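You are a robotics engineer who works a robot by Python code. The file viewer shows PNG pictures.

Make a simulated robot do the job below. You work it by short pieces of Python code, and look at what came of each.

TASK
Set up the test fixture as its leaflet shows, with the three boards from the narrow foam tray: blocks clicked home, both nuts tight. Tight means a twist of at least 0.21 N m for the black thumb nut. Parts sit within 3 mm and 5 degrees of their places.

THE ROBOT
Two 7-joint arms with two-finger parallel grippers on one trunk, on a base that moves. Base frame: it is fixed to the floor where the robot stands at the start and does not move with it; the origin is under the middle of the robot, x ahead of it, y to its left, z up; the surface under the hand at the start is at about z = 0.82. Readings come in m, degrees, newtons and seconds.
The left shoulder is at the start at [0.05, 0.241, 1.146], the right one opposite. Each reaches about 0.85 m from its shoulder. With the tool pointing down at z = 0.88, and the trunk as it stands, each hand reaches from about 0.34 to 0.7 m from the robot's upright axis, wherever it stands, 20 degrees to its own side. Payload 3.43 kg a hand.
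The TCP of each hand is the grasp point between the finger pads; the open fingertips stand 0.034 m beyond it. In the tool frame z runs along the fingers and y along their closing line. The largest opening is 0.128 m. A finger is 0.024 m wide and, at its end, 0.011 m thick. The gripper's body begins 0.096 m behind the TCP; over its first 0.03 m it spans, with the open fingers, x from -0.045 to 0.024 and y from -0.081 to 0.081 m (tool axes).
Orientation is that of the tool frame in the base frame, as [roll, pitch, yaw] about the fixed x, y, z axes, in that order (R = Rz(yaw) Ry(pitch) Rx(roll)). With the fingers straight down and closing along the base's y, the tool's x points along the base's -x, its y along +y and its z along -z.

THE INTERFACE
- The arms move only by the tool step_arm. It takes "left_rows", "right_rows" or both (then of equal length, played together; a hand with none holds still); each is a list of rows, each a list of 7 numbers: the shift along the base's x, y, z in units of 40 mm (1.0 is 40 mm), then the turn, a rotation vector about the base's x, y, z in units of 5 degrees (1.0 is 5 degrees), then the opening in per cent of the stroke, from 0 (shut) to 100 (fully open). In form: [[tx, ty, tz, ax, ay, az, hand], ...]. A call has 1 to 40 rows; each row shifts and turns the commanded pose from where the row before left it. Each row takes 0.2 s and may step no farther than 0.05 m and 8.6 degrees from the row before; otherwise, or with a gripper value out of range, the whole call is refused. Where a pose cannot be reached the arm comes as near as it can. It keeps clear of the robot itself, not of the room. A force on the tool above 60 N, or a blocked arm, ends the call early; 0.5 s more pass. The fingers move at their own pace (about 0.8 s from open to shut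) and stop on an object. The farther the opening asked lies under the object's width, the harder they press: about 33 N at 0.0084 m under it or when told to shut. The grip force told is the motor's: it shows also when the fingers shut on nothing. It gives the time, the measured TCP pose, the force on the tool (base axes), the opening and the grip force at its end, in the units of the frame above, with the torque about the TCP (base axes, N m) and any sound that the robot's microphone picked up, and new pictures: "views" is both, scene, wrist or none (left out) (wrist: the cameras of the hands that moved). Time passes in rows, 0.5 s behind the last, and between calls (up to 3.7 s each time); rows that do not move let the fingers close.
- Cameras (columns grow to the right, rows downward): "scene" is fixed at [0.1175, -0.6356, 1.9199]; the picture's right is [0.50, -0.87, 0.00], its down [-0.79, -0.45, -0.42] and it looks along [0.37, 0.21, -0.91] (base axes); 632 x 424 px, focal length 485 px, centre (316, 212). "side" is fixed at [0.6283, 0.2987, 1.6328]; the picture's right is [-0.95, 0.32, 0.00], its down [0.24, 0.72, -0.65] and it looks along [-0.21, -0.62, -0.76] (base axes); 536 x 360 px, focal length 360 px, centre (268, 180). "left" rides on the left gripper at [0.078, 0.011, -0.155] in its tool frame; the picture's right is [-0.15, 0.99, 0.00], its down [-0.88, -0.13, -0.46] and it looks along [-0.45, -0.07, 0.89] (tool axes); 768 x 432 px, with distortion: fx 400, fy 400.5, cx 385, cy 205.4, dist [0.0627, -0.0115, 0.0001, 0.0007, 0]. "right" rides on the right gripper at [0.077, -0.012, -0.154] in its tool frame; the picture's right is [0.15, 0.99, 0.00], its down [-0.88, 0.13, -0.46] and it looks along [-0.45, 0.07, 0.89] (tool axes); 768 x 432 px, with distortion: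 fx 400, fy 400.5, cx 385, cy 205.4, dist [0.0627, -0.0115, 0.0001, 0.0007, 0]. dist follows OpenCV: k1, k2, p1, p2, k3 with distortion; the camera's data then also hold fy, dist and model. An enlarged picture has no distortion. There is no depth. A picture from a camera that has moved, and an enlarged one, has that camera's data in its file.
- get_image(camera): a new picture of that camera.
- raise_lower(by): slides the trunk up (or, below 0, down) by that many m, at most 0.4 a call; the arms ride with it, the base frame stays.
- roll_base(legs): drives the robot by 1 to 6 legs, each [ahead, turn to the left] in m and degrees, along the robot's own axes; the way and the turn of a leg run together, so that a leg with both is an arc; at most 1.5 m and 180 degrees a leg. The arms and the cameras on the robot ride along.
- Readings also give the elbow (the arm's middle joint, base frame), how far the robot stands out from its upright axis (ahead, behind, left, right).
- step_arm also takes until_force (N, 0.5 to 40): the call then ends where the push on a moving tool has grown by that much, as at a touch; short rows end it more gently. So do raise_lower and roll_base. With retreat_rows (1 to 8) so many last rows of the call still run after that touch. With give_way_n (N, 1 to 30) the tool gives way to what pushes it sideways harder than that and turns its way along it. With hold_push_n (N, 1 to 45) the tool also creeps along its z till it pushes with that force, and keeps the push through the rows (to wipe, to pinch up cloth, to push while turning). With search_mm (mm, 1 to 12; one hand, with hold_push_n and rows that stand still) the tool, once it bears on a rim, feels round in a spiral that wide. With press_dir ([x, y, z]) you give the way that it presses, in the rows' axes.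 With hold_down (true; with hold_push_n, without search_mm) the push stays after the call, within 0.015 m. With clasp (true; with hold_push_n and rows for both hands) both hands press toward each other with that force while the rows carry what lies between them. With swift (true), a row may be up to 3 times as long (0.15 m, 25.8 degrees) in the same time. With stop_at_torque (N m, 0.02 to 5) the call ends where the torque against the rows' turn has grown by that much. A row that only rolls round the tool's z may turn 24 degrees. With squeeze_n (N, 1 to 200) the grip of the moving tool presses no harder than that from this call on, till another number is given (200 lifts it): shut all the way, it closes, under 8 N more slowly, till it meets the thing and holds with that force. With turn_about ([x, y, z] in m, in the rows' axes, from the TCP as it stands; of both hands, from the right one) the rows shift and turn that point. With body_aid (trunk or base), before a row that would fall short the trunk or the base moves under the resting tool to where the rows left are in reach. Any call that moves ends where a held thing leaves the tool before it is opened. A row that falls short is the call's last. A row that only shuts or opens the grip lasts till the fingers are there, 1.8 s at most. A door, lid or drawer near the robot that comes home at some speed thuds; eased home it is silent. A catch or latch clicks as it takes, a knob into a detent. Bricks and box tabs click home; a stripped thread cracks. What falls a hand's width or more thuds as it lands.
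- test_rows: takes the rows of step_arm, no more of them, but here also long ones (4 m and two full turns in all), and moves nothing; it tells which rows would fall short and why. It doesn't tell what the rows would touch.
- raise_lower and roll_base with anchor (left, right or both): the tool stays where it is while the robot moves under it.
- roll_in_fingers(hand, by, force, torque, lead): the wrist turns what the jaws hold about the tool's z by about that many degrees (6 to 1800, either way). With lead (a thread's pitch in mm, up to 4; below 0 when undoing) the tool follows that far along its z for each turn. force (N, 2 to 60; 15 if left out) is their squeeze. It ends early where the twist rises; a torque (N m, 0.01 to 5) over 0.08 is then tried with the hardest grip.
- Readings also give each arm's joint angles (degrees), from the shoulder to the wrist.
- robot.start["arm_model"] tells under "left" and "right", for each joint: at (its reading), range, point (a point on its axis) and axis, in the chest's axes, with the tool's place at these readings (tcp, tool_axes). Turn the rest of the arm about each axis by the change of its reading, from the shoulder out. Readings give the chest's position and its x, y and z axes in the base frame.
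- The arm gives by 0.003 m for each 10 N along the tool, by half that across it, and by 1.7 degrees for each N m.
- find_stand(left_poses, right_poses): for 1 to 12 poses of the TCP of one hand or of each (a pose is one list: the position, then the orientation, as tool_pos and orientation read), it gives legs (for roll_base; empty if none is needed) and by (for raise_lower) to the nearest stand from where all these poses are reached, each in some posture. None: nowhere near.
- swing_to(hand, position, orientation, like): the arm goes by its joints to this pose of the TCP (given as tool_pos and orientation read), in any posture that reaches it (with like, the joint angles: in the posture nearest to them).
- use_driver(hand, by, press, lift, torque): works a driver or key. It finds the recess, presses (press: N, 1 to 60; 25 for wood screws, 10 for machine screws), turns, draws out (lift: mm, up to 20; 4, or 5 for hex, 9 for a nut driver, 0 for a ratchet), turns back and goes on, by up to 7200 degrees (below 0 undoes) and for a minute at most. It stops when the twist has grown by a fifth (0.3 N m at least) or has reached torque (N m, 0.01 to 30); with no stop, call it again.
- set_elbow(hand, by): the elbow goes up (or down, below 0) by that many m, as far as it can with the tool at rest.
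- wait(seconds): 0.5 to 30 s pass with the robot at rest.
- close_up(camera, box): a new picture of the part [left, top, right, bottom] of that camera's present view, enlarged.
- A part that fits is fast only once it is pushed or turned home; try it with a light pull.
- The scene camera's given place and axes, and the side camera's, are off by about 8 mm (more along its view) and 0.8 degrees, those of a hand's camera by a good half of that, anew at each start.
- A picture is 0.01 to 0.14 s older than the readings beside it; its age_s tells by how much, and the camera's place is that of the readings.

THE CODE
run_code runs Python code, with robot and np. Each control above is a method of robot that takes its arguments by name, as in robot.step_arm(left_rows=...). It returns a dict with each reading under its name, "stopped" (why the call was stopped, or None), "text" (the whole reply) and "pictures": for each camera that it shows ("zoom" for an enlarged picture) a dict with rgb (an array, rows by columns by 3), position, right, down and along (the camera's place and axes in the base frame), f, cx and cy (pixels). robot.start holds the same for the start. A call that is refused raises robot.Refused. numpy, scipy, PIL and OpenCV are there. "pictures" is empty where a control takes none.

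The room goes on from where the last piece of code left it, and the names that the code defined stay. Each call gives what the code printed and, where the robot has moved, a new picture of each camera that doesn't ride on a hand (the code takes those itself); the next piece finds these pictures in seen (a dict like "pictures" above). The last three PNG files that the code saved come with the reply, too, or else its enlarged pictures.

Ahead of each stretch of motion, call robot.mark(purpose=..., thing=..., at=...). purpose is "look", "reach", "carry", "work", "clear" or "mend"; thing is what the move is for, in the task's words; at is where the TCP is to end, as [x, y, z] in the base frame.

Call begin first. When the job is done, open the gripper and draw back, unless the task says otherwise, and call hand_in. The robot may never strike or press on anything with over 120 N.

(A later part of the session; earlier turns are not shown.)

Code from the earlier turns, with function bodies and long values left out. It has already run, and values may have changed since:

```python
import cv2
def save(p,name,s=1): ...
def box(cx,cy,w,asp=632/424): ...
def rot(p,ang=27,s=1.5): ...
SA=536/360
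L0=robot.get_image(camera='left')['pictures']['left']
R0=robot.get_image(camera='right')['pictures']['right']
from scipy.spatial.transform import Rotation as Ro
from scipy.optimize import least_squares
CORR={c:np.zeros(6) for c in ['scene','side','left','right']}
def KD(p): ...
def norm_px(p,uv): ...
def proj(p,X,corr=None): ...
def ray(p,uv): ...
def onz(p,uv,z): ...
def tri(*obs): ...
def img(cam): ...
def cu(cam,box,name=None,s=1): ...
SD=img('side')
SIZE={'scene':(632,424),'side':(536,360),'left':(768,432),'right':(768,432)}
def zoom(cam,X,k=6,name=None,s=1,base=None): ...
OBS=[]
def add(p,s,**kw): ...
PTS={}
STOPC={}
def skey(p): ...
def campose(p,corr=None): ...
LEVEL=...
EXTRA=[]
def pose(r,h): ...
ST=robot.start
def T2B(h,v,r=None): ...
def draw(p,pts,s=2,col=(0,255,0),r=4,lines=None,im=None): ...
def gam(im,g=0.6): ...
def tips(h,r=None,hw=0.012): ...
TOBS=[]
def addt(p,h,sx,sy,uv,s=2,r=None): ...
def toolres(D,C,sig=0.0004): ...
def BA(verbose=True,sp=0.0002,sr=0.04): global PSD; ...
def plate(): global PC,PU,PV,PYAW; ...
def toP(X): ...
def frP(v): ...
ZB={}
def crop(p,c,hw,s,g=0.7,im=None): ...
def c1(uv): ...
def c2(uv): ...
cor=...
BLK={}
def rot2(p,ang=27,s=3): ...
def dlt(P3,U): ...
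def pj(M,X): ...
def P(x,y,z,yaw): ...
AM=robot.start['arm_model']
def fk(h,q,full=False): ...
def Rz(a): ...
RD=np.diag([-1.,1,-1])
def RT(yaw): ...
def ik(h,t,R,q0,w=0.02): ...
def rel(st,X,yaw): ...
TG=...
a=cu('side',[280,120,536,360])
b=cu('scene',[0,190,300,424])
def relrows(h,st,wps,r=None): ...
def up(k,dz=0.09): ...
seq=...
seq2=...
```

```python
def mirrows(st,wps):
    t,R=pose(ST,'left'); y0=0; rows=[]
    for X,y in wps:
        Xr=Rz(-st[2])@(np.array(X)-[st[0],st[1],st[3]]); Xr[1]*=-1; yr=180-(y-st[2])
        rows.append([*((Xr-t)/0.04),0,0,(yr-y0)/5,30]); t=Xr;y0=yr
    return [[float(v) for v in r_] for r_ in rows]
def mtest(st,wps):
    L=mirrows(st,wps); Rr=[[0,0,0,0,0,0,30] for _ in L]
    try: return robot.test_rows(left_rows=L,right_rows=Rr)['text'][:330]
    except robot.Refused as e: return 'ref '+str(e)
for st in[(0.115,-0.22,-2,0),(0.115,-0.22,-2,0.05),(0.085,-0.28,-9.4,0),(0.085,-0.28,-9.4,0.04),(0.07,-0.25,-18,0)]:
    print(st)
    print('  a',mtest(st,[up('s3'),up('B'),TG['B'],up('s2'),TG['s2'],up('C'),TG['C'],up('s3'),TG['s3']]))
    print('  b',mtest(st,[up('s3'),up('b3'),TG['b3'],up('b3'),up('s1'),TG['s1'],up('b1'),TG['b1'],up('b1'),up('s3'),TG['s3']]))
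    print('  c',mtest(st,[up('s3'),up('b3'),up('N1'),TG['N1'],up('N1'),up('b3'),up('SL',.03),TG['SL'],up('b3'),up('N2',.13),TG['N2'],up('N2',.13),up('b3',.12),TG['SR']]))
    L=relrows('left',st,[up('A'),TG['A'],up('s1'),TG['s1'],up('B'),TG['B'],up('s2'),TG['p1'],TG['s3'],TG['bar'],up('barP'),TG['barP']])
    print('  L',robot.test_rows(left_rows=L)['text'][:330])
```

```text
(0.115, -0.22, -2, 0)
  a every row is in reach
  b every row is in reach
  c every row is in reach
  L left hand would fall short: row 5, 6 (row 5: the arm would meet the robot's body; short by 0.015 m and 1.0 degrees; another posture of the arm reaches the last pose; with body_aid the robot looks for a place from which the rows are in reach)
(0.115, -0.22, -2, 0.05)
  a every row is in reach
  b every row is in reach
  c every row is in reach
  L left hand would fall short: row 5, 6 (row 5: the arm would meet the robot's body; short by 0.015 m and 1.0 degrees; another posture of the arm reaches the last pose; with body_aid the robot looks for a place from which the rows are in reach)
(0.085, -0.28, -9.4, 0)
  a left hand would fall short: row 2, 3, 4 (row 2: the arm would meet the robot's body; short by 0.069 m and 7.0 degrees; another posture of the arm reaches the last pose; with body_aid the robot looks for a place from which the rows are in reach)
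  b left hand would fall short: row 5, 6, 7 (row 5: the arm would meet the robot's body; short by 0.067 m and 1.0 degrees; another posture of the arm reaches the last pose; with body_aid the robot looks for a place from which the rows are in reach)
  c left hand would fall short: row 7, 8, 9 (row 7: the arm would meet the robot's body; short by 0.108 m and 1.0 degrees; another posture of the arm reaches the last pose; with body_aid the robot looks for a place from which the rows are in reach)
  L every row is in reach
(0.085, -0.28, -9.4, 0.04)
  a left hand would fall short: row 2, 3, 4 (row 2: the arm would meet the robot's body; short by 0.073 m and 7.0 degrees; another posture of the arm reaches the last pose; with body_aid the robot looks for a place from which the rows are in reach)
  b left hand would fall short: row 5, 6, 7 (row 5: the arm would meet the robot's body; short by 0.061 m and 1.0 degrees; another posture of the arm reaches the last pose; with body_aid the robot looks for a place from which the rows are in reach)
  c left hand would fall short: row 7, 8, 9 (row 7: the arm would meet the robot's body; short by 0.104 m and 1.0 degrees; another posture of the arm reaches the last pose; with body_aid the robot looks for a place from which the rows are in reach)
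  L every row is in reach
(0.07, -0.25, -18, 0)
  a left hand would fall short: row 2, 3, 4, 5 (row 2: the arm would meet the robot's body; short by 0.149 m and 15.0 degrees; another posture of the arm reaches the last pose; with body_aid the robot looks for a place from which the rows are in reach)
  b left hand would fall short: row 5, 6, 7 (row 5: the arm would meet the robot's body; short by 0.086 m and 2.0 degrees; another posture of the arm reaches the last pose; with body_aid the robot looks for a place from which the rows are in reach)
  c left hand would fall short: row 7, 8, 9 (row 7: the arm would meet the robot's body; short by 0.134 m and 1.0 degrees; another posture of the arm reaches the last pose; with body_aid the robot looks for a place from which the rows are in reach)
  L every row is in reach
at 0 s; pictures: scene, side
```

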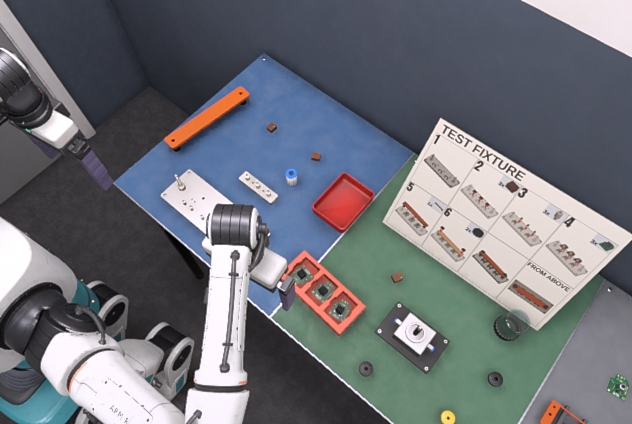

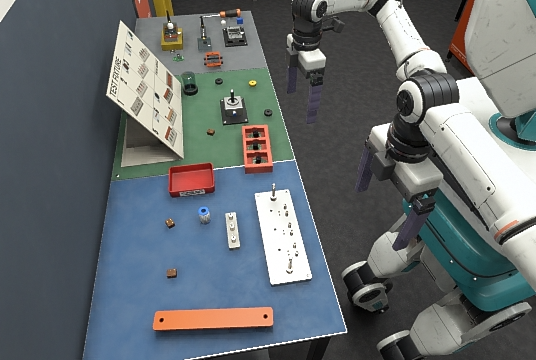

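```python
def sh(t): return 'ok' if t.startswith('every') else t[28:120]
def alltest(st):
    a=mtest(st,[up('s3'),up('B'),TG['B'],up('s2'),TG['s2'],up('C'),TG['C'],up('s3'),TG['s3']])
    b=mtest(st,[up('s3'),up('b3'),TG['b3'],up('b3'),up('s1'),TG['s1'],up('b1'),TG['b1'],up('b1'),up('s3'),TG['s3']])
    c=mtest(st,[up('s3'),up('b3'),up('N1'),TG['N1'],up('N1'),up('b3'),up('SL',.03),TG['SL'],up('b3'),up('N2',.13),TG['N2'],up('N2',.13),up('b3',.12),TG['SR']])
    L=robot.test_rows(left_rows=relrows('left',st,[up('A'),TG['A'],up('s1'),TG['s1'],up('s2'),TG['p1'],([.544,-.26,.87],-9.3),TG['s3'],TG['bar'],up('barP'),TG['barP']]))['text']
    print(st,[sh(x) for x in(a,b,c,L)])
for st in[(0.10,-0.22,-2,0),(0.115,-0.20,-2,0),(0.115,-0.24,-2,0),(0.115,-0.22,-5,0),(0.115,-0.22,1,0),(0.115,-0.18,-3,0),(0.125,-0.19,-3,0)]: alltest(st)
```

```text
(0.1, -0.22, -2, 0) ['ok', 'ok', 'ok', 'ok']
(0.115, -0.2, -2, 0) ['ok', 'ok', 'ok', 'ok']
(0.115, -0.24, -2, 0) ['ok', 'ok', "row 7, 8 (row 7: the arm would meet the robot's body; short by 0.015 m and 0.0 degrees; anot", 'ok']
(0.115, -0.22, -5, 0) ['ok', 'ok', "row 7, 8 (row 7: the arm would meet the robot's body; short by 0.012 m and 0.0 degrees; anot", 'ok']
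(0.115, -0.22, 1, 0) ['ok', 'ok', 'ok', 'ok']
(0.115, -0.18, -3, 0) ['ok', 'ok', 'ok', 'ok']
(0.125, -0.19, -3, 0) ['ok', 'ok', 'ok', 'ok']
at 0 s; pictures: scene, side
```

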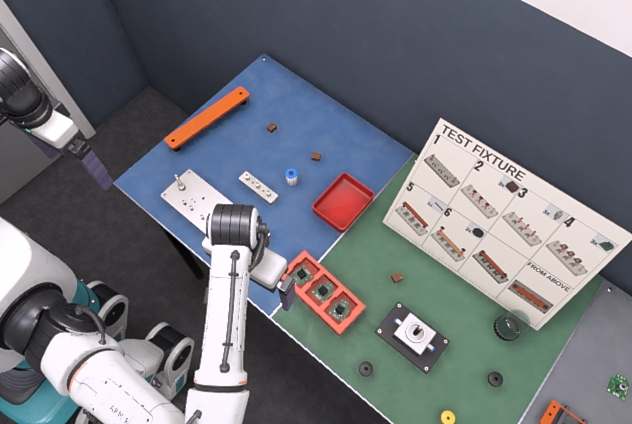

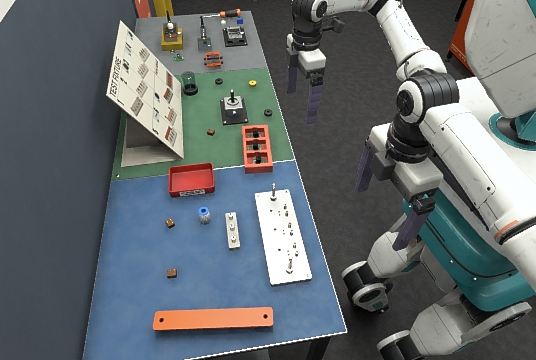

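```python
def getp(cam,name,i=0): return [p for p,k,_ in OBS if p['cam']==cam and k==name][i]
pr=getp('right','B2L'); psn=getp('scene','B2L')
def bframe(i):
    L,R=PTS[f'B{i}L'],PTS[f'B{i}R']; o=(L+R)/2; u=L-R;u[2]=0;u/=np.linalg.norm(u); v=np.array([u[1],-u[0],0]); return o,np.array([v,u,[0,0,1]]).T
for i in(1,2,3):
    o,R=bframe(i); print(i,o,np.degrees(np.arctan2(R[1,0],R[0,0])).round(2),{k:((PTS[f'B{i}{k}']-o)@R*1e3).round(2) for k in 'LHT' if f'B{i}{k}' in PTS})
o,R=bframe(2)
for a,b in[((438,364),(625,458)),((396,491),(686,399)),((588,416),(566,391)),((544,544),(625,333))]:
    X,e=tri((pr,np.array(a)/2),(psn,np.array(b)/2)); print('hs',((X-o)@R*1e3).round(1),e)
for a,b in[((822,244),(402,434)),((651,748),(636,200)),((232,612),(812,362)),((746,793),(594,152))]:
    X,e=tri((pr,np.array(a)/2),(psn,np.array(b)/2)); print('tray',X,((X-o)@R*1e3).round(1),e)
for a in[(410,160),(750,287),(662,528),(326,440),(388,457),(388,493)]: print('edge',((onz(pr,np.array(a)/2,o[2])-o)@R*1e3).round(1))
print('hole dia',np.linalg.norm(onz(pr,(1221/2,445/2),o[2])-onz(pr,(1261/2,446/2),o[2])))
ZT=zoom('side',[0.395,-0.5,0.84],6,'a.png',2)
ZT2=zoom('left',[0.405,-0.45,0.84],6,'b.png',2)
```

```text
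1 [ 0.4224 -0.4454  0.833 ] 157.17 {'L': array([ 0.  , 15.49,  0.  ]), 'H': array([ 33.36, -10.46,  -0.  ])}
2 [ 0.3836 -0.4966  0.833 ] -14.5 {'L': array([ 0.  , 15.46, -0.01]), 'H': array([ 33.23, -10.55,  -0.  ]), 'T': array([39.28, -0.  , -0.  ])}
3 [ 0.3653 -0.5537  0.833 ] -3.19 {'L': array([-0.  , 15.49,  0.  ]), 'H': array([ 33.32, -10.58,   0.  ]), 'T': array([39.29,  0.14,  0.  ])}
hs [ 7.4 -8.4 19.9] [0.0008 0.0008]
hs [23.6 -8.4 19.1] [0.0008 0.0008]
hs [ 8.6  8.1 18.1] [0. 0.]
hs [24.3  8.2 18.6] [0.0002 0.0002]
tray [ 0.3717 -0.4686  0.8493] [-18.5  24.2  16.3] [0.0001 0.0001]
tray [ 0.4338 -0.4827  0.8483] [45.2 26.1 15.3] [0.0005 0.0005]
tray [ 0.4223 -0.5275  0.851 ] [ 45.3 -20.2  18. ] [0.0003 0.0003]
tray [ 0.4372 -0.4716  0.8502] [45.7 37.7 17.2] [0.0001 0.0001]
edge [ -3.3 -18.8   0. ]
edge [-3.6 18.9  0. ]
edge [27.6 19.2  0. ]
edge [ 31.7 -18.    0. ]
edge [ 31.1 -11.2   0. ]
edge [35.3 -9.9  0. ]
hole dia 0.004379399367932408
at 0 s; pictures: a.png, b.png
```

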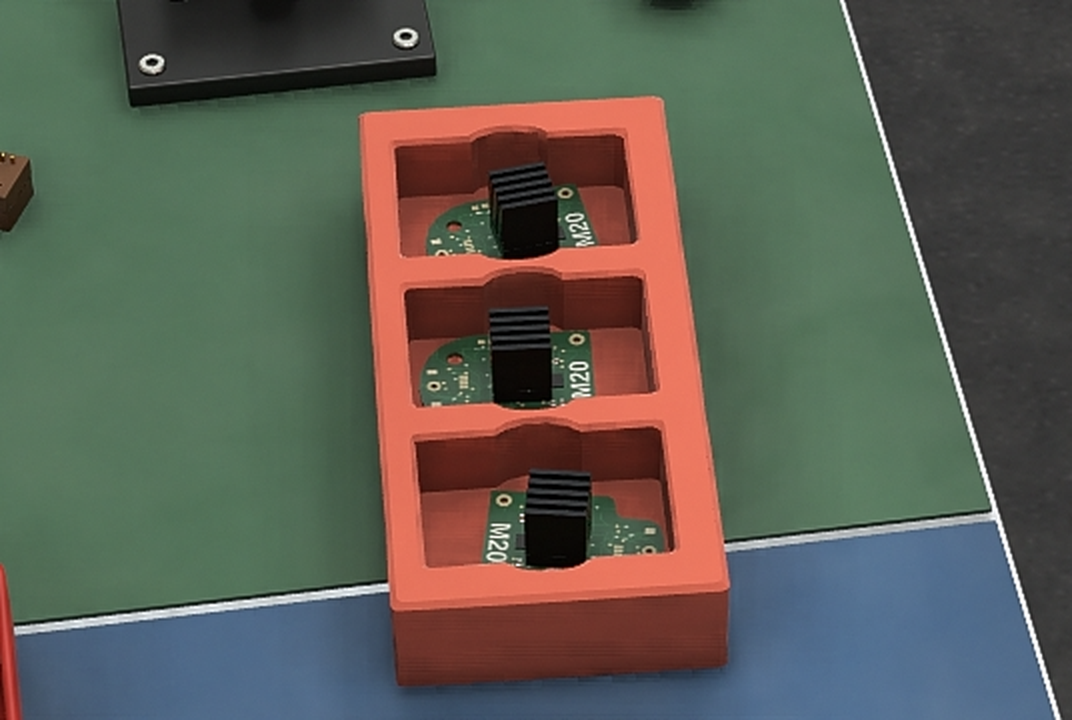

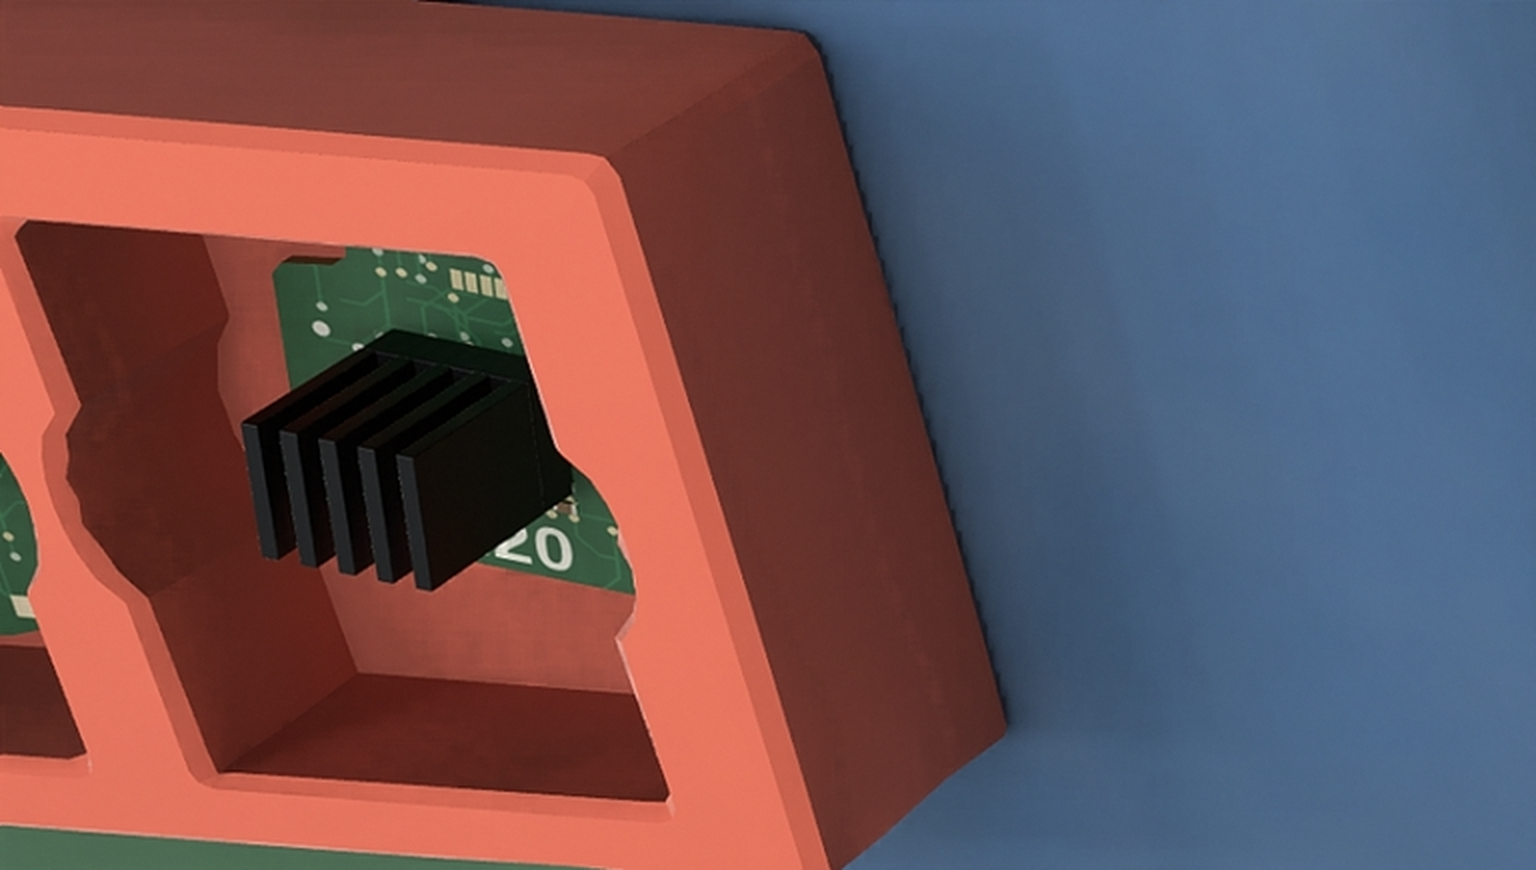

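```python
robot.mark(purpose='reach',thing='blocks',at=[0.417,-0.208,1.116])
ST=robot.roll_base(legs=[[0,-71],[0.159,0],[0.08,69]])
print(ST['text'])
```

```text
t: 7.5
left_tool_pos: [0.4164, -0.2121, 1.1161]
left_orientation: [-179.8, -0.1, 177.5]
left_force: [-0.5, 0.6, -0.1]
left_ft_torque: [0.02, -0.02, 0.0]
left_width: 0.1279
left_grasp_force: 0.2
left_joint angles: [122.8, 14.1, -83.8, 104.0, -55.5, 95.0, -86.6]
left_elbow: [0.4302, 0.0852, 1.3125]
right_tool_pos: [0.3845, -0.6264, 1.0702]
right_orientation: [180.0, 0.0, 177.5]
right_force: [-0.1, 0.4, -0.6]
right_ft_torque: [-0.01, -0.01, -0.03]
right_width: 0.1279
right_grasp_force: 0.0
right_joint angles: [27.4, 107.9, -5.0, 120.4, 116.0, -101.2, 27.9]
right_elbow: [0.112, -0.7346, 1.2408]
trunk travel left (down, up): [-0.318, 0.083]
robot x, y, heading: [0.1127, -0.1993, -2.8]
stands out: [0.371, 0.28, 0.349, 0.607]
chest position: [0.1118, -0.1989, 1.147]
chest axes: [[0.999, -0.0458, 0.0001], [0.0458, 0.999, 0.0], [-0.0001, 0.0, 1.0]]
at 8 s; pictures: scene, side
```

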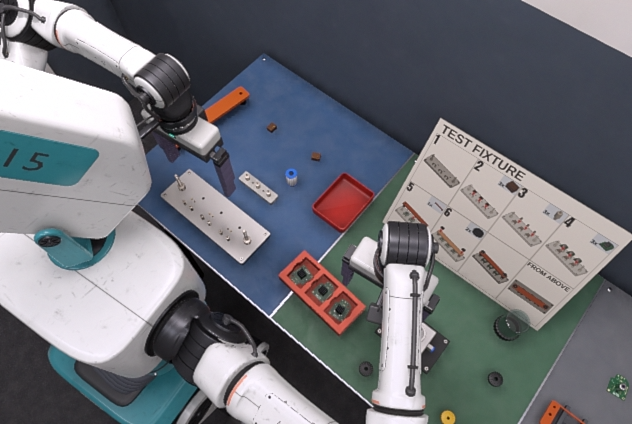

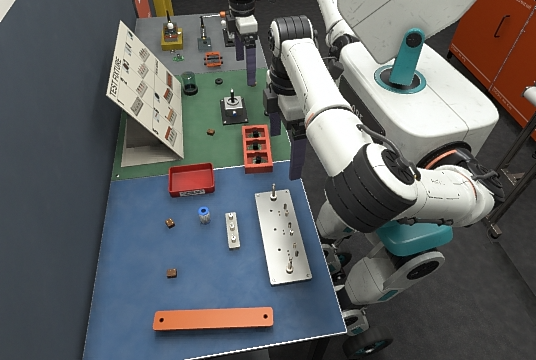

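```python
from scipy import ndimage as ndi
def rect(p,X,half=0.007,res=0.00005,R=None):
    n=int(round(half/res)); g=np.arange(-n,n+1)*res; gx,gy=np.meshgrid(g,g)
    D=np.stack([gx.ravel(),-gy.ravel(),0*gx.ravel()],1)
    if R is not None: D=D@R.T
    uv=(proj(p,np.array(X)+D)-0.5).astype(np.float32)
    return cv2.remap(p['rgb'],uv[:,0].reshape(gx.shape),uv[:,1].reshape(gx.shape),cv2.INTER_CUBIC,borderMode=cv2.BORDER_REPLICATE),n
def circ(p,X,r,pol=0,search=0.002,R=None):
    res=0.00005; im,n=rect(p,X,r+search+0.001,res,R); G=np.sqrt(im.astype(float).mean(2))
    G=ndi.gaussian_filter(G,2); gy,gx=np.gradient(G); th=np.linspace(0,2*np.pi,60,endpoint=False); c,s=np.cos(th),np.sin(th)
    def sc(cx,cy,rr):
        x=cx[...,None]+rr*c;y=cy[...,None]+rr*s
        a=ndi.map_coordinates(gx,[y,x],order=1);b=ndi.map_coordinates(gy,[y,x],order=1); g=a*c+b*s; m=np.hypot(a,b)+1e-6
        g=np.abs(g) if pol==0 else np.maximum(0,-pol*g)
        return (np.sqrt(g)*(g/m)**4).mean(-1)
    k=int(search/res); cx,cy=np.meshgrid(np.arange(-k,k+1,1.5)+n,np.arange(-k,k+1,1.5)+n); S=sc(cx,cy,r/res); i=np.argmax(S); x0,y0=cx.ravel()[i],cy.ravel()[i]
    best=(-1,)
    for rr in r/res+np.arange(-3,3.1,0.5):
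        cx,cy=np.meshgrid(np.arange(-3,3.1,.25)+x0,np.arange(-3,3.1,.25)+y0); S=sc(cx,cy,rr); i=np.argmax(S)
        if S.ravel()[i]>best[0]: best=(S.ravel()[i],cx.ravel()[i],cy.ravel()[i],rr)
    q,x,y,rr=best; d=np.array([(x-n)*res,-(y-n)*res,0]); Xn=np.array(X)+(d if R is None else R@d)
    im=gam(im,0.7).copy(); f=200/im.shape[0]; im=cv2.resize(im,(200,200),interpolation=cv2.INTER_AREA)
    cv2.circle(im,(int(((x+.5)*f-.5)*16),int(((y+.5)*f-.5)*16)),int(rr*f*16),(0,255,0),1,cv2.LINE_AA,4)
    return Xn,rr*res,q,im
def LM(k):
    if k[0]=='s' or k in('vNR','vNL','vFL','vFR'): return 0.0018,-1
    if k[0]=='H': return 0.0038,-1
    if k in('SL','SR'): return 0.0028,0
    if k[0]=='P': return 0.001,1
    if k[0]=='G': return 0.0009,1
    if k[:2]=='rs': return 0.0014,-1
    if k[0]=='C': return 0.0058,0
    if k[0]=='B': return (0.00215,0) if k[-1]=='H' else (0.0021,1)
    if k[0]=='N': return 0.0043,-1
    if k[:3]=='bar': return 0.005,-1
def mont(ims,n=7):
    ims=list(ims); 
    while len(ims)%n and len(ims)>n: ims.append(np.zeros_like(ims[0]))
    return np.vstack([np.hstack(ims[i:i+n]) for i in range(0,len(ims),n)])
def detect(cam,names,out=None,search=0.002):
    b=img(cam); W,H=SIZE[cam]; res={}; ims=[]; zs=[]
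    for k in names:
        u,v=proj(b,PTS[k])
        if not(12<u<W-12 and 12<v<H-12): continue
        z=None
        for zz in zs:
            a,c=proj(zz,PTS[k])
            if 70<a<W-70 and 70<c<H-70: z=zz
        if z is None: z=zoom(cam,PTS[k],5 if cam in('left','right') else 6,base=b); zs.append(z)
        Xn,rr,q,im=circ(z,PTS[k],*LM(k),search=search); d=(Xn-PTS[k])*1e3
        cv2.putText(im,f'{k} {d[0]:.2f} {d[1]:.2f}',(2,14),0,0.5,(255,0,255),1); cv2.putText(im,f'r{rr*1e3:.2f} q{q:.2f}',(2,195),0,0.5,(255,0,255),1)
        ims.append(im); res[k]=(z,proj(z,Xn),q,d[:2])
    if out and ims: save(mont(ims),out)
    return res
PLN=['sNL','sFL','sNR','sFR','SL','SR','H1','H2','H3']+[a+str(i)+b for a in'PG' for i in(1,2,3) for b in'ab']
BN=[k for k in PTS if k[0]=='B']; ALL=PLN+BN+['rs1','rs2','C1','C2','C3','N1','N2','vNR','vNL','vFL','vFR','barN','barF']
dl=detect('left',ALL,'a.png',0.003); dr=detect('right',ALL,'b.png',0.003); ds=detect('scene',PLN,'c.png')
```

```text
at 8 s; pictures: a.png, b.png, c.png
```

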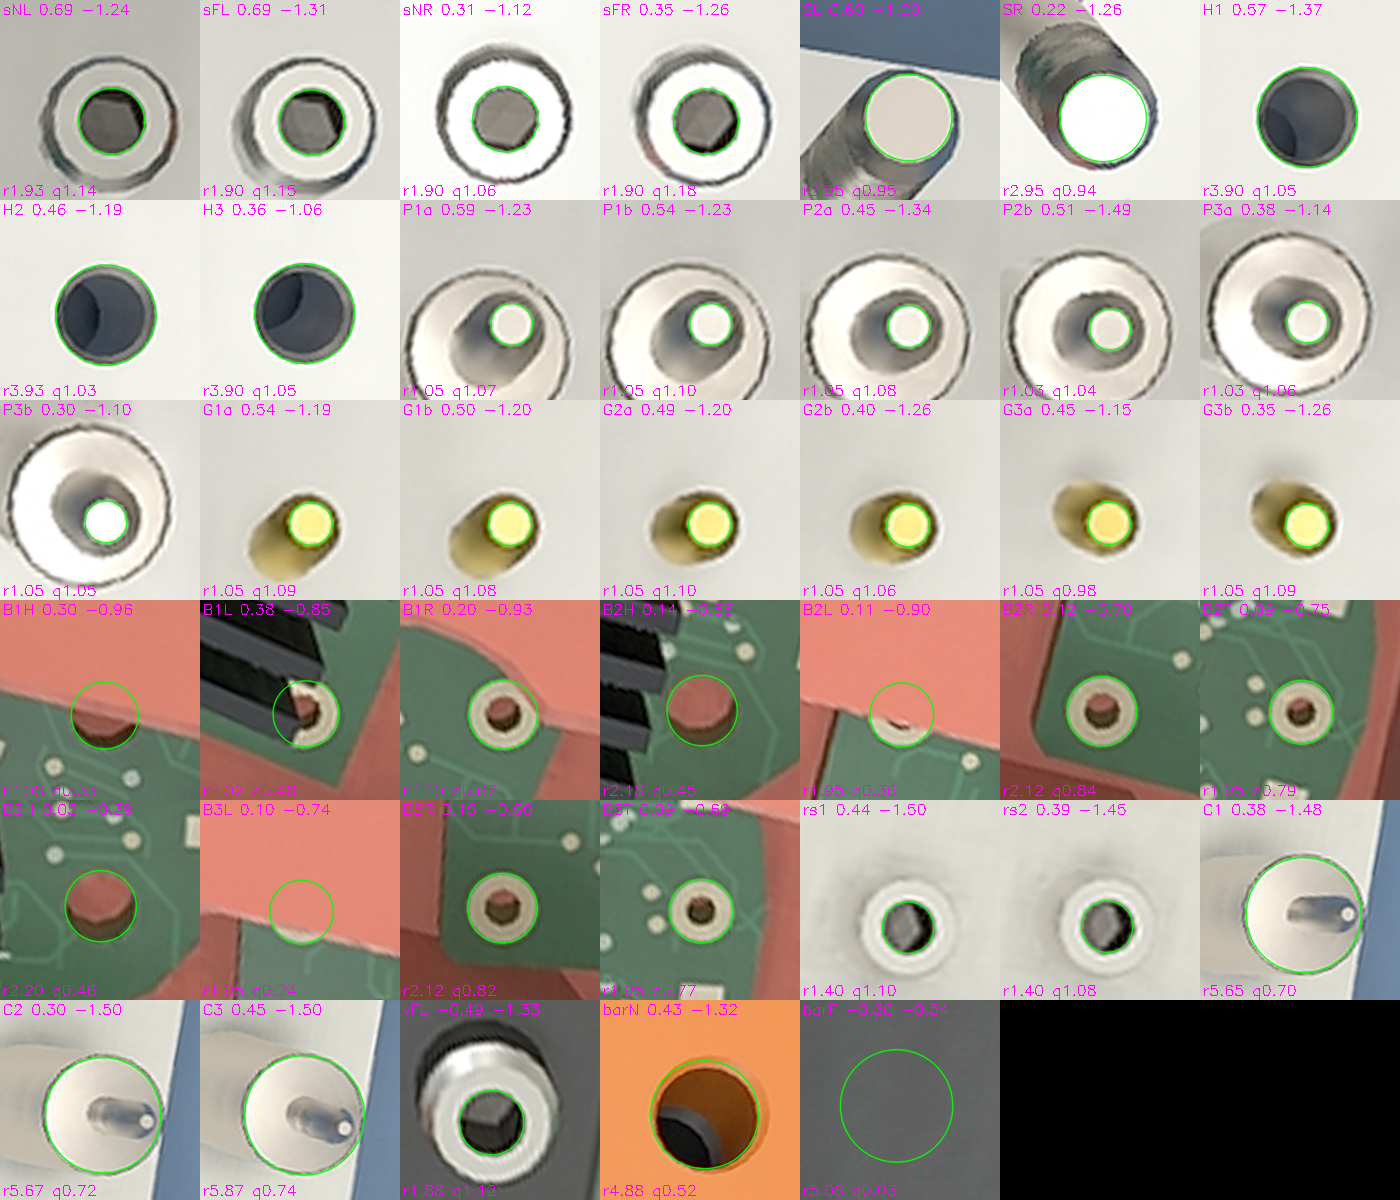

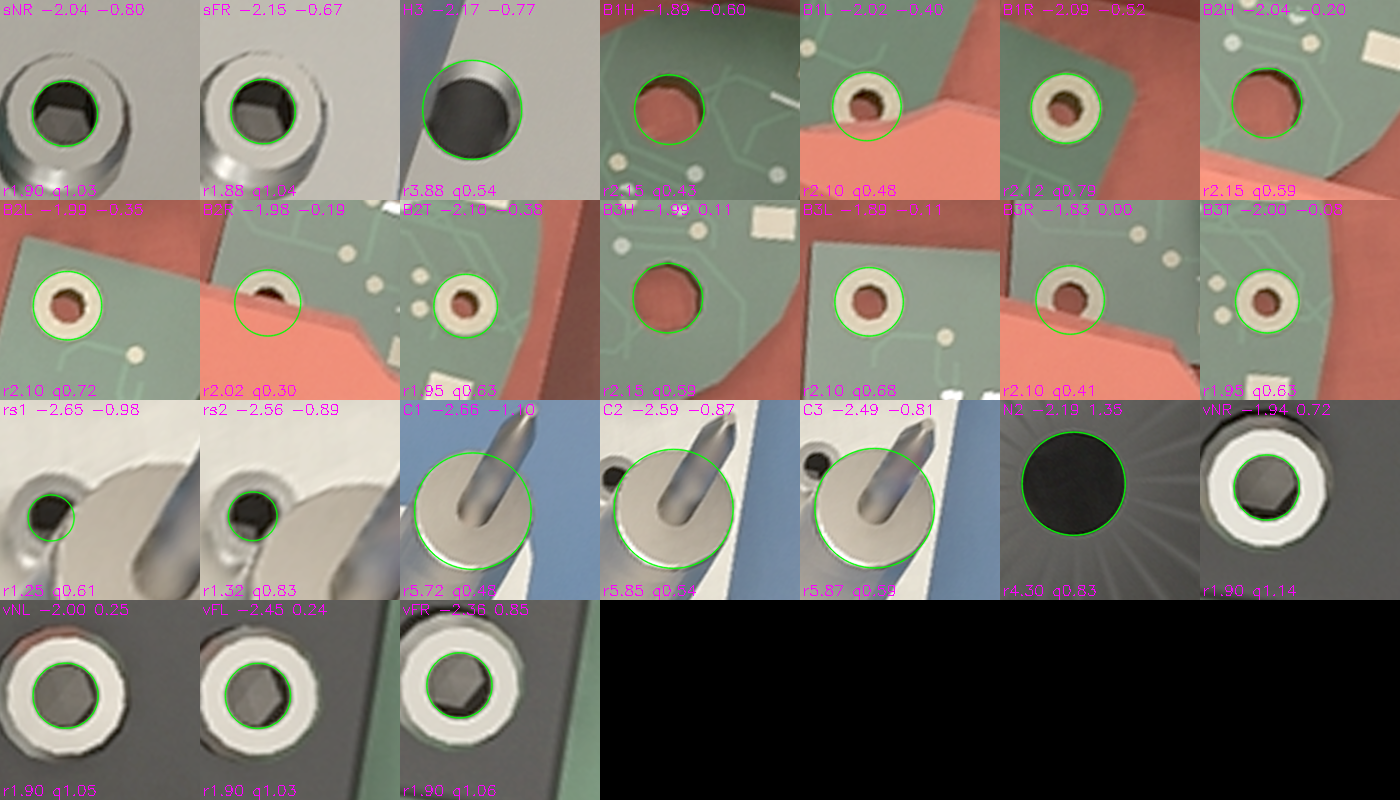

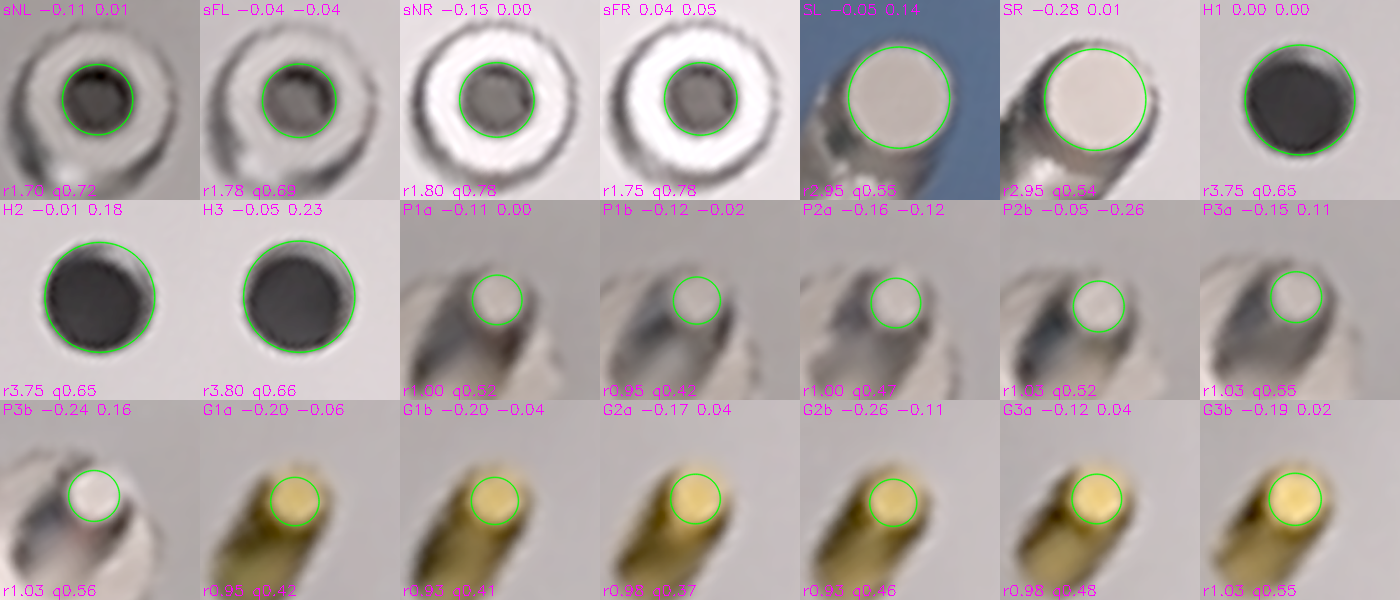

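```python
def accept(d,skip=(),only=None):
    for k,(z,uv,q,dd) in d.items():
        if k not in skip and (only is None or k in only): OBS.append((z,k,uv))
accept(dl,['B1H','B1L','B2L','B3L','barF','barN']); accept(dr,['B2R','B3R','rs1','rs2']); accept(ds)
for h in('left','right'):
    for r,p in((robot.start,L0 if h=='left' else R0),(ST,img(h))):
        t,R=pose(r,h); o,Rc=campose(p,np.zeros(6)); print(h,R.T@(o-t)*1e3,Ro.from_matrix(R.T@Rc).as_rotvec(degrees=True))
LEVEL[LEVEL.index(['N1','N2'])]=['N1','N2']
import time; t0=time.time(); BA(sp=0.0004,sr=0.1); print(time.time()-t0)
print((toolres(PTS,CORR)[:-3]*0.4).reshape(-1,2).round(2).T)
plate(); print(PC,PYAW)
for k in PLN: print(k,(toP(PTS[k])*1e3).round(2))
```

```text
left [  78.1788   12.2365 -154.2   ] [-20.0607 -23.3605  96.3777]
left [  77.4031   10.0063 -154.501 ] [-20.2699 -23.2911  96.4913]
right [  78.0302  -11.9699 -154.6158] [-22.3027 -19.1257  79.9716]
right [  78.2286  -10.222  -153.    ] [-22.2553 -19.2986  80.0255]
rms px 0.2 nfev 17
scene [ 9.19  7.33 14.99] [ 0.535 -0.25  -0.741] sd [1.19 1.24 1.19] [0.066 0.066 0.036]
side [-3.02 -0.73 -9.3 ] [ 0.161  0.147 -0.267] sd [1.01 0.94 1.08] [0.042 0.064 0.056]
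left [ 4.01 -0.96 -9.21] [-0.175  0.221 -0.18 ] sd [0.37 0.6  0.96] [0.097 0.079 0.074]
right [ -2.34  -1.88 -10.69] [-0.085  0.034  0.039] sd [0.35 0.6  0.95] [0.095 0.076 0.072]
 stop left [0.227  0.01   1.2706] [-0.06  0.09  0.19] [-0.05  0.   -0.  ]
 stop left [ 0.3398 -0.1982  1.2707] [ 0.89 -0.29 -0.06] [ 0.03  0.05 -0.08]
 stop right [ 0.215  -0.4274  1.2244] [-0.04 -0.4   0.13] [ 0.01  0.02 -0.03]
 stop right [ 0.3059 -0.6332  1.2232] [-0.22  1.33 -0.19] [-0.04 -0.02 -0.03]
FING [0.0116 0.0008 0.0003]
1.0233778953552246
[[-0.3  -0.34  0.1   0.02  0.12  0.06  0.05 -0.02  0.13  0.46 -0.03 -0.14 -0.28 -0.78 -0.23 -0.11]
 [-0.13 -0.21  0.24  0.28 -0.12 -0.49  0.13  0.05 -0.03  0.21 -0.03  0.04 -0.06  0.04  0.18 -0.21]]
[ 0.431  -0.1753  0.8359] -9.300934033121656
sNL [-40.96 130.85   1.91]
sFL [ 40.95 130.85   1.86]
sNR [ -40.91 -130.87    1.88]
sFR [  40.95 -130.84    1.89]
SL [  0.01 111.88  62.92]
SR [  -0.04 -111.87   62.92]
H1 [13.46 51.48  0.  ]
H2 [ 13.47 -10.49   0.02]
H3 [ 13.55 -72.48  -0.02]
P1a [-25.95  73.92  21.83]
P1b [-25.94  49.96  21.82]
P2a [-25.92  12.08  21.78]
P2b [-25.96 -11.94  21.8 ]
P3a [-25.93 -49.98  21.83]
P3b [-25.92 -73.96  21.83]
G1a [-6.94 69.91  5.81]
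G1b [-6.93 59.92  5.8 ]
G2a [-6.96  8.    5.8 ]
G2b [-6.95 -2.    5.78]
G3a [ -6.96 -53.96   5.8 ]
G3b [ -6.93 -63.93   5.79]
at 8 s; pictures: none, as the robot has not moved
```

```python
def nomcit(h):
    s=1 if h=='left' else -1; a=np.radians(8.4)*s; t=np.radians(27.12)
    er=np.array([np.cos(a),np.sin(a),0]); right=np.array([-np.sin(a),np.cos(a),0]); along=-er*np.sin(t)+np.array([0,0,np.cos(t)])
    return er*0.0787+[0,0,-0.1541],np.array([right,np.cross(along,right),along]).T
NOM={h:nomcit(h) for h in('left','right')}
def CIT(h,c=None):
    c=CORR[h] if c is None else c; o,R=NOM[h]; return o+R@c[:3],R@cv2.Rodrigues(c[3:])[0]
def toolpose(p,c=None,s=None):
    h=p['cam']; c=CORR[h] if c is None else c; s=STOPC.get(skey(p),0) if s is None else s
    o,R=campose(p,c+s); a,B=CIT(h,c); Rt=R@B.T; return o-Rt@a,Rt
TOB2=[]
for p,t,R,w,sx,sy,n,nom in TOBS:
    h='left' if t[1]>-0.2 else 'right'; TOB2.append((p,h,L0 if h=='left' else R0,w,sx,sy,n))
def toolres(D,C,S,sig=0.0003):
    hw,dy,dz=D['FING']-[0,0,0.84]; out=[]; cache={}
    for p,h,ph,w,sx,sy,n in TOB2:
        x=np.array([sx*hw,sy*(w/2+dy),0.034+dz])
        if p['cam']==h: o,R=CIT(h,C[h]); Xc=R.T@(x-o)
        else:
            if id(ph) not in cache: cache[id(ph)]=toolpose(ph,C[h],S[skey(ph)])
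            t,Rt=cache[id(ph)]; o,R=campose(p,C[p['cam']]+S.get(skey(p),0)); Xc=R.T@(t+Rt@x-o)
        out+=list((Xc[:2]-n*Xc[2])/sig)
    return np.array(out+[(hw-0.012)/0.001,dy/0.002,dz/0.0005])
EXTRA[:]=[toolres]
def BA(verbose=True,sp=0.0006,sr=0.08):
    cams=list(CORR); names=sorted({k for _,k,_ in OBS}|{'FING'})
    stops=sorted({skey(p) for p,_,_ in OBS if p['cam'] in('left','right')})
    for n in names:
        if n not in PTS:
            ob=[(p,uv) for p,k,uv in OBS if k==n]
            PTS[n]=tri(*ob)[0] if len({skey(p) for p,_ in ob})>1 else onz(*ob[0],0.84)
    ci=np.array([cams.index(p['cam']) for p,_,_ in OBS]); ni=np.array([names.index(k) for _,k,_ in OBS])
    si=np.array([stops.index(skey(p)) if skey(p) in stops else -1 for p,_,_ in OBS])
    nom=[campose(p,np.zeros(6)) for p,_,_ in OBS]; O=np.array([a for a,b in nom]); RR=np.array([b for a,b in nom])
    N=np.array([norm_px(p,uv)[0] for p,_,uv in OBS]); F=np.array([p['f'] for p,_,_ in OBS])
    sig={'scene':[.006,.006,.014]+[np.radians(.6)]*3,'side':[.006,.006,.014]+[np.radians(.6)]*3,'left':[.003,.003,.008]+[np.radians(.35)]*3,'right':[.003,.003,.008]+[np.radians(.35)]*3}
    SG=np.array([sig[c] for c in cams]); ns=len(stops)
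    def un(x): return x[:24].reshape(4,6),x[24:24+6*ns].reshape(ns,6),x[24+6*ns:].reshape(-1,3)
    def rep(x):
        C,S,P=un(x); c=C[ci]+np.vstack([S,np.zeros(6)])[si]
        Xc=np.einsum('nji,nj->ni',RR,P[ni]-O)-c[:,:3]
        Xc=Ro.from_rotvec(-c[:,3:]).apply(Xc)
        return (Xc[:,:2]/Xc[:,2:]-N)*F[:,None]
    def res(x):
        C,S,P=un(x); D=dict(zip(names,P))
        St=S[:,:3]+np.cross(S[:,3:],np.array([0,0,0.173]))
        r=[rep(x).ravel()/0.4,(C/SG).ravel(),(St/sp).ravel(),(S[:,3:]/np.radians(sr)).ravel()]
        for g in LEVEL:
            z=np.array([D[k][2] for k in g if k in D])
            if len(z)>1: r.append((z-z.mean())/0.0001)
        for f in EXTRA: r.append(np.ravel(f(D,dict(zip(cams,C)),dict(zip(stops,S)))))
        r.append((P[:,2]-0.84)/0.3)
        return np.concatenate(r)
    x0=np.concatenate([np.array([CORR[c] for c in cams]).ravel(),np.array([STOPC.get(s,np.zeros(6)) for s in stops]).ravel(),np.array([PTS[n] for n in names]).ravel()])
    s=least_squares(res,x0,x_scale=1e-3,loss='soft_l1',f_scale=2.5,max_nfev=40)
    C,S,P=un(s.x)
    for c,v in zip(cams,C): CORR[c]=v.copy()
    for k,v in zip(stops,S): STOPC[k]=v.copy()
    for n,v in zip(names,P): PTS[n]=v.copy()
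    e=rep(s.x); sd=np.sqrt(np.diag(np.linalg.pinv(s.jac.T@s.jac,rcond=1e-15))); Cs,Ss,Ps=un(sd); plate()
    if verbose:
        print('rms px',np.sqrt((e**2).mean()).round(3),'nfev',s.nfev)
        for c,sd_ in zip(cams,Cs): print(c,(CORR[c][:3]*1e3).round(2),np.degrees(CORR[c][3:]).round(3),'sd',(sd_[:3]*1e3).round(2),np.degrees(sd_[3:]).round(3))
        for k,v in zip(stops,S): print(' stop',k[0],np.array(k[1:4]),((v[:3]+np.cross(v[3:],[0,0,.173]))*1e3).round(2),np.degrees(v[3:]).round(2))
        for (p,k,uv),ee in zip(OBS,e):
            if np.linalg.norm(ee)>1.5: print(' big',p['cam'],k,ee.round(1))
        print('FING',PTS['FING']-[0,0,.84],'plate',PC,round(PYAW,2))
for k,(A,B,ea,eb) in cor.items():
    a,b=ZB[k]; OBS.append((a,'K'+k,np.mean([c1(u) for u in A],0))); OBS.append((b,'K'+k,np.mean([c2(u) for u in B],0)))
LEVEL.append(['KA','KB','KC'])
BA(); print((toolres(PTS,CORR,STOPC)[:-3]*0.3).reshape(-1,2).round(2).T); print(PTS['KA'],PTS['KB'],PTS['KC'])
def yawof(R): return np.degrees(np.arctan2(-R[1,0],-R[0,0]))
def tilt(R): return np.degrees(R[:2,2]).round(2)
for h,d in(('left',dl),('right',dr)):
    t,R=toolpose(list(d.values())[0][0]); print(h,t,yawof(R).round(2),tilt(R),pose(ST,h)[0])
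```

```text
rms px 0.195 nfev 6
scene [ 7.77  8.41 14.24] [ 0.547 -0.171 -0.577] sd [1.11 0.98 1.39] [0.051 0.059 0.054]
side [-4.71 -1.24 -9.28] [ 0.161  0.271 -0.127] sd [1.05 0.7  1.34] [0.032 0.061 0.059]
left [ 4.51 -0.94 -9.58] [-0.182  0.16  -0.04 ] sd [0.29 0.41 0.62] [0.081 0.063 0.064]
right [ -2.16  -2.21 -11.28] [-0.079 -0.039  0.184] sd [0.28 0.4  0.57] [0.078 0.063 0.064]
 stop left [0.227  0.01   1.2706] [-0.23  0.57  0.46] [-0.04 -0.01  0.02]
 stop left [ 0.3398 -0.1982  1.2707] [ 0.36 -0.45 -0.03] [ 0.02  0.01 -0.05]
 stop right [ 0.215  -0.4274  1.2244] [ 0.34 -0.76  0.05] [-0.    0.01 -0.01]
 stop right [ 0.3059 -0.6332  1.2232] [-0.27  0.6  -0.53] [-0.   -0.02 -0.  ]
FING [0.0117 0.0007 0.    ] plate [ 0.4309 -0.1756  0.8362] -9.49
[[-0.19 -0.17  0.15  0.11  0.01  0.03  0.06  0.02 -0.07  0.24 -0.11 -0.03 -0.17 -0.25 -0.09 -0.11]
 [-0.   -0.02  0.09  0.19  0.05 -0.27 -0.03 -0.04 -0.01  0.25 -0.05  0.15 -0.05 -0.17  0.19 -0.01]]
[ 0.7218 -0.1548  0.8325] [ 0.703  -0.3034  0.8325] [ 0.5155 -0.6308  0.8325]
left [ 0.4169 -0.213   1.1165] -2.57 [ 0.04 -0.09] [ 0.4164 -0.2121  1.1161]
right [ 0.3844 -0.6256  1.0698] -2.58 [-0.05 -0.07] [ 0.3845 -0.6264  1.0702]
at 8 s; pictures: none, as the robot has not moved
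```

```python
BDIR={k:v[1]-0.21 for k,v in BLK.items()}
EST={h:toolpose(list(d.values())[0][0]) for h,d in(('left',dl),('right',dr))}
GR={'left':100.,'right':100.}
def pct(w): return float(w/0.128*100)
def plan(h,wps,yaw=None,g=None,v=0.04,w=7.5,n=None,rad=0.03,yspan=(0,1),gspan=(0,0.7),R1=None):
    t0,R0_=EST[h]; W=[t0]+[np.array(x,float) for x in wps]; pts=[W[0]]
    for i in range(1,len(W)-1):
        a,b=W[i-1]-W[i],W[i+1]-W[i]; la,lb=np.linalg.norm(a),np.linalg.norm(b)
        A=W[i]+a/la*min(rad,la*0.5); B=W[i]+b/lb*min(rad,lb*0.5)
        pts+=[(1-s)**2*A+2*s*(1-s)*W[i]+s*s*B for s in np.linspace(0,1,12)]
    pts=np.array(pts+[W[-1]]); S=np.r_[0,np.cumsum(np.linalg.norm(np.diff(pts,axis=0),axis=1)+1e-9)]; L=S[-1]
    y0=yawof(R0_); y0=YAW[h]+(y0-YAW[h]+180)%360-180
    if yaw is None: dy=0; e=np.zeros(3)
    else: dy=yaw-y0; e=Ro.from_matrix((RT(yaw) if R1 is None else R1)@(Rz(dy)@R0_).T).as_rotvec()
    g=GR[h] if g is None else g
    for N in([n] if n else range(1,41)):
        k=np.arange(N)+0.5; sp=np.minimum(1,np.minimum(k,N-k)/2.5+0.05); f=np.r_[0,np.cumsum(sp)]/sp.sum()
        X=np.stack([np.interp(f*L,S,pts[:,i]) for i in range(3)],1)
        fy=np.clip((f-yspan[0])/(yspan[1]-yspan[0]),0,1); fg=np.clip((f-gspan[0])/(gspan[1]-gspan[0]),0,1)
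        Rs=[Rz(dy*(a-1))@Ro.from_rotvec(e*a).as_matrix()@Rz(dy)@R0_ for a in fy]
        dR=np.array([Ro.from_matrix(Rs[i+1]@Rs[i].T).as_rotvec(degrees=True) for i in range(N)]); dX=np.diff(X,axis=0)
        if np.linalg.norm(dX,axis=1).max()<=v and np.linalg.norm(dR,axis=1).max()<=w: break
    return [[float(x) for x in(*(dX[i]/0.04),*(dR[i]/5),GR[h]+(g-GR[h])*fg[i+1])] for i in range(N)]
YAW={'left':-2.6,'right':-2.6}
def upd(r,hands):
    global ST; ST=r
    for h in hands:
        EST[h]=pose(r,h); y=yawof(EST[h][1]); YAW[h]+=(y-YAW[h]+180)%360-180
        print(h,'t',r['t'],EST[h][0],'yaw',round(YAW[h],2),'tilt',tilt(EST[h][1]),'F',r[h+'_force'],'T',r[h+'_ft_torque'],'w',r[h+'_width'],r[h+'_grasp_force'],'q',np.round(r[h+'_joint angles']).astype(int),'stop',r['stopped'])
    ex=[l for l in r['text'].split('\n') if not l.startswith(('t:','left_','right_','trunk travel','robot x','stands out','chest '))]
    if ex: print('   ',ex)
    return r
def step(left=None,right=None,**kw):
    a={}
    if left: a['left_rows']=left
    if right: a['right_rows']=right
    r=robot.step_arm(**a,**kw); hs=[]
    for h,rows in(('left',left),('right',right)):
        if rows: hs.append(h); GR[h]=rows[-1][6]; YAW[h]+=sum(x[5] for x in rows)*5
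    return upd(r,hs)
def go(h,wps,yaw=None,g=None,kw={},**k):
    rows=plan(h,wps,yaw,g,**k); t=robot.test_rows(**{h+'_rows':rows})['text']
    if not t.startswith('every'): raise RuntimeError(t)
    return step(**{h:rows},**kw)
def still(h,n=1,g=None): return [[0,0,0,0,0,0,GR[h] if g is None else g] for _ in range(n)]
def mark(p,thing,at): robot.mark(purpose=p,thing=thing,at=[round(float(x),4) for x in at])
def xyz(X,z): return np.array([X[0],X[1],z])
mark('reach','block',xyz(PTS['KA'],0.856))
r=go('left',[xyz(PTS['KA']+[-0.03,-0.005,0],0.94),xyz(PTS['KA'],0.885)],BDIR['A']-90,pct(0.034),rad=0.06)
z=zoom('left',PTS['KA'],4,'a.png',2); save(img('left'),'b.png',1.5)
```

```text
left t 10.7 [ 0.7213 -0.1535  0.8834] yaw 79.4 tilt [-0.06 -0.29] F [0.1, 0.9, -0.7] T [0.05, 0.01, 0.02] w 0.034 0.1 q [  94    3 -109   43  -73   80  -60] stop None
    ["left joints allow a turn about the tool's z of: [110.0, -240.0]"]
at 11 s; pictures: scene, side, a.png, b.png
```

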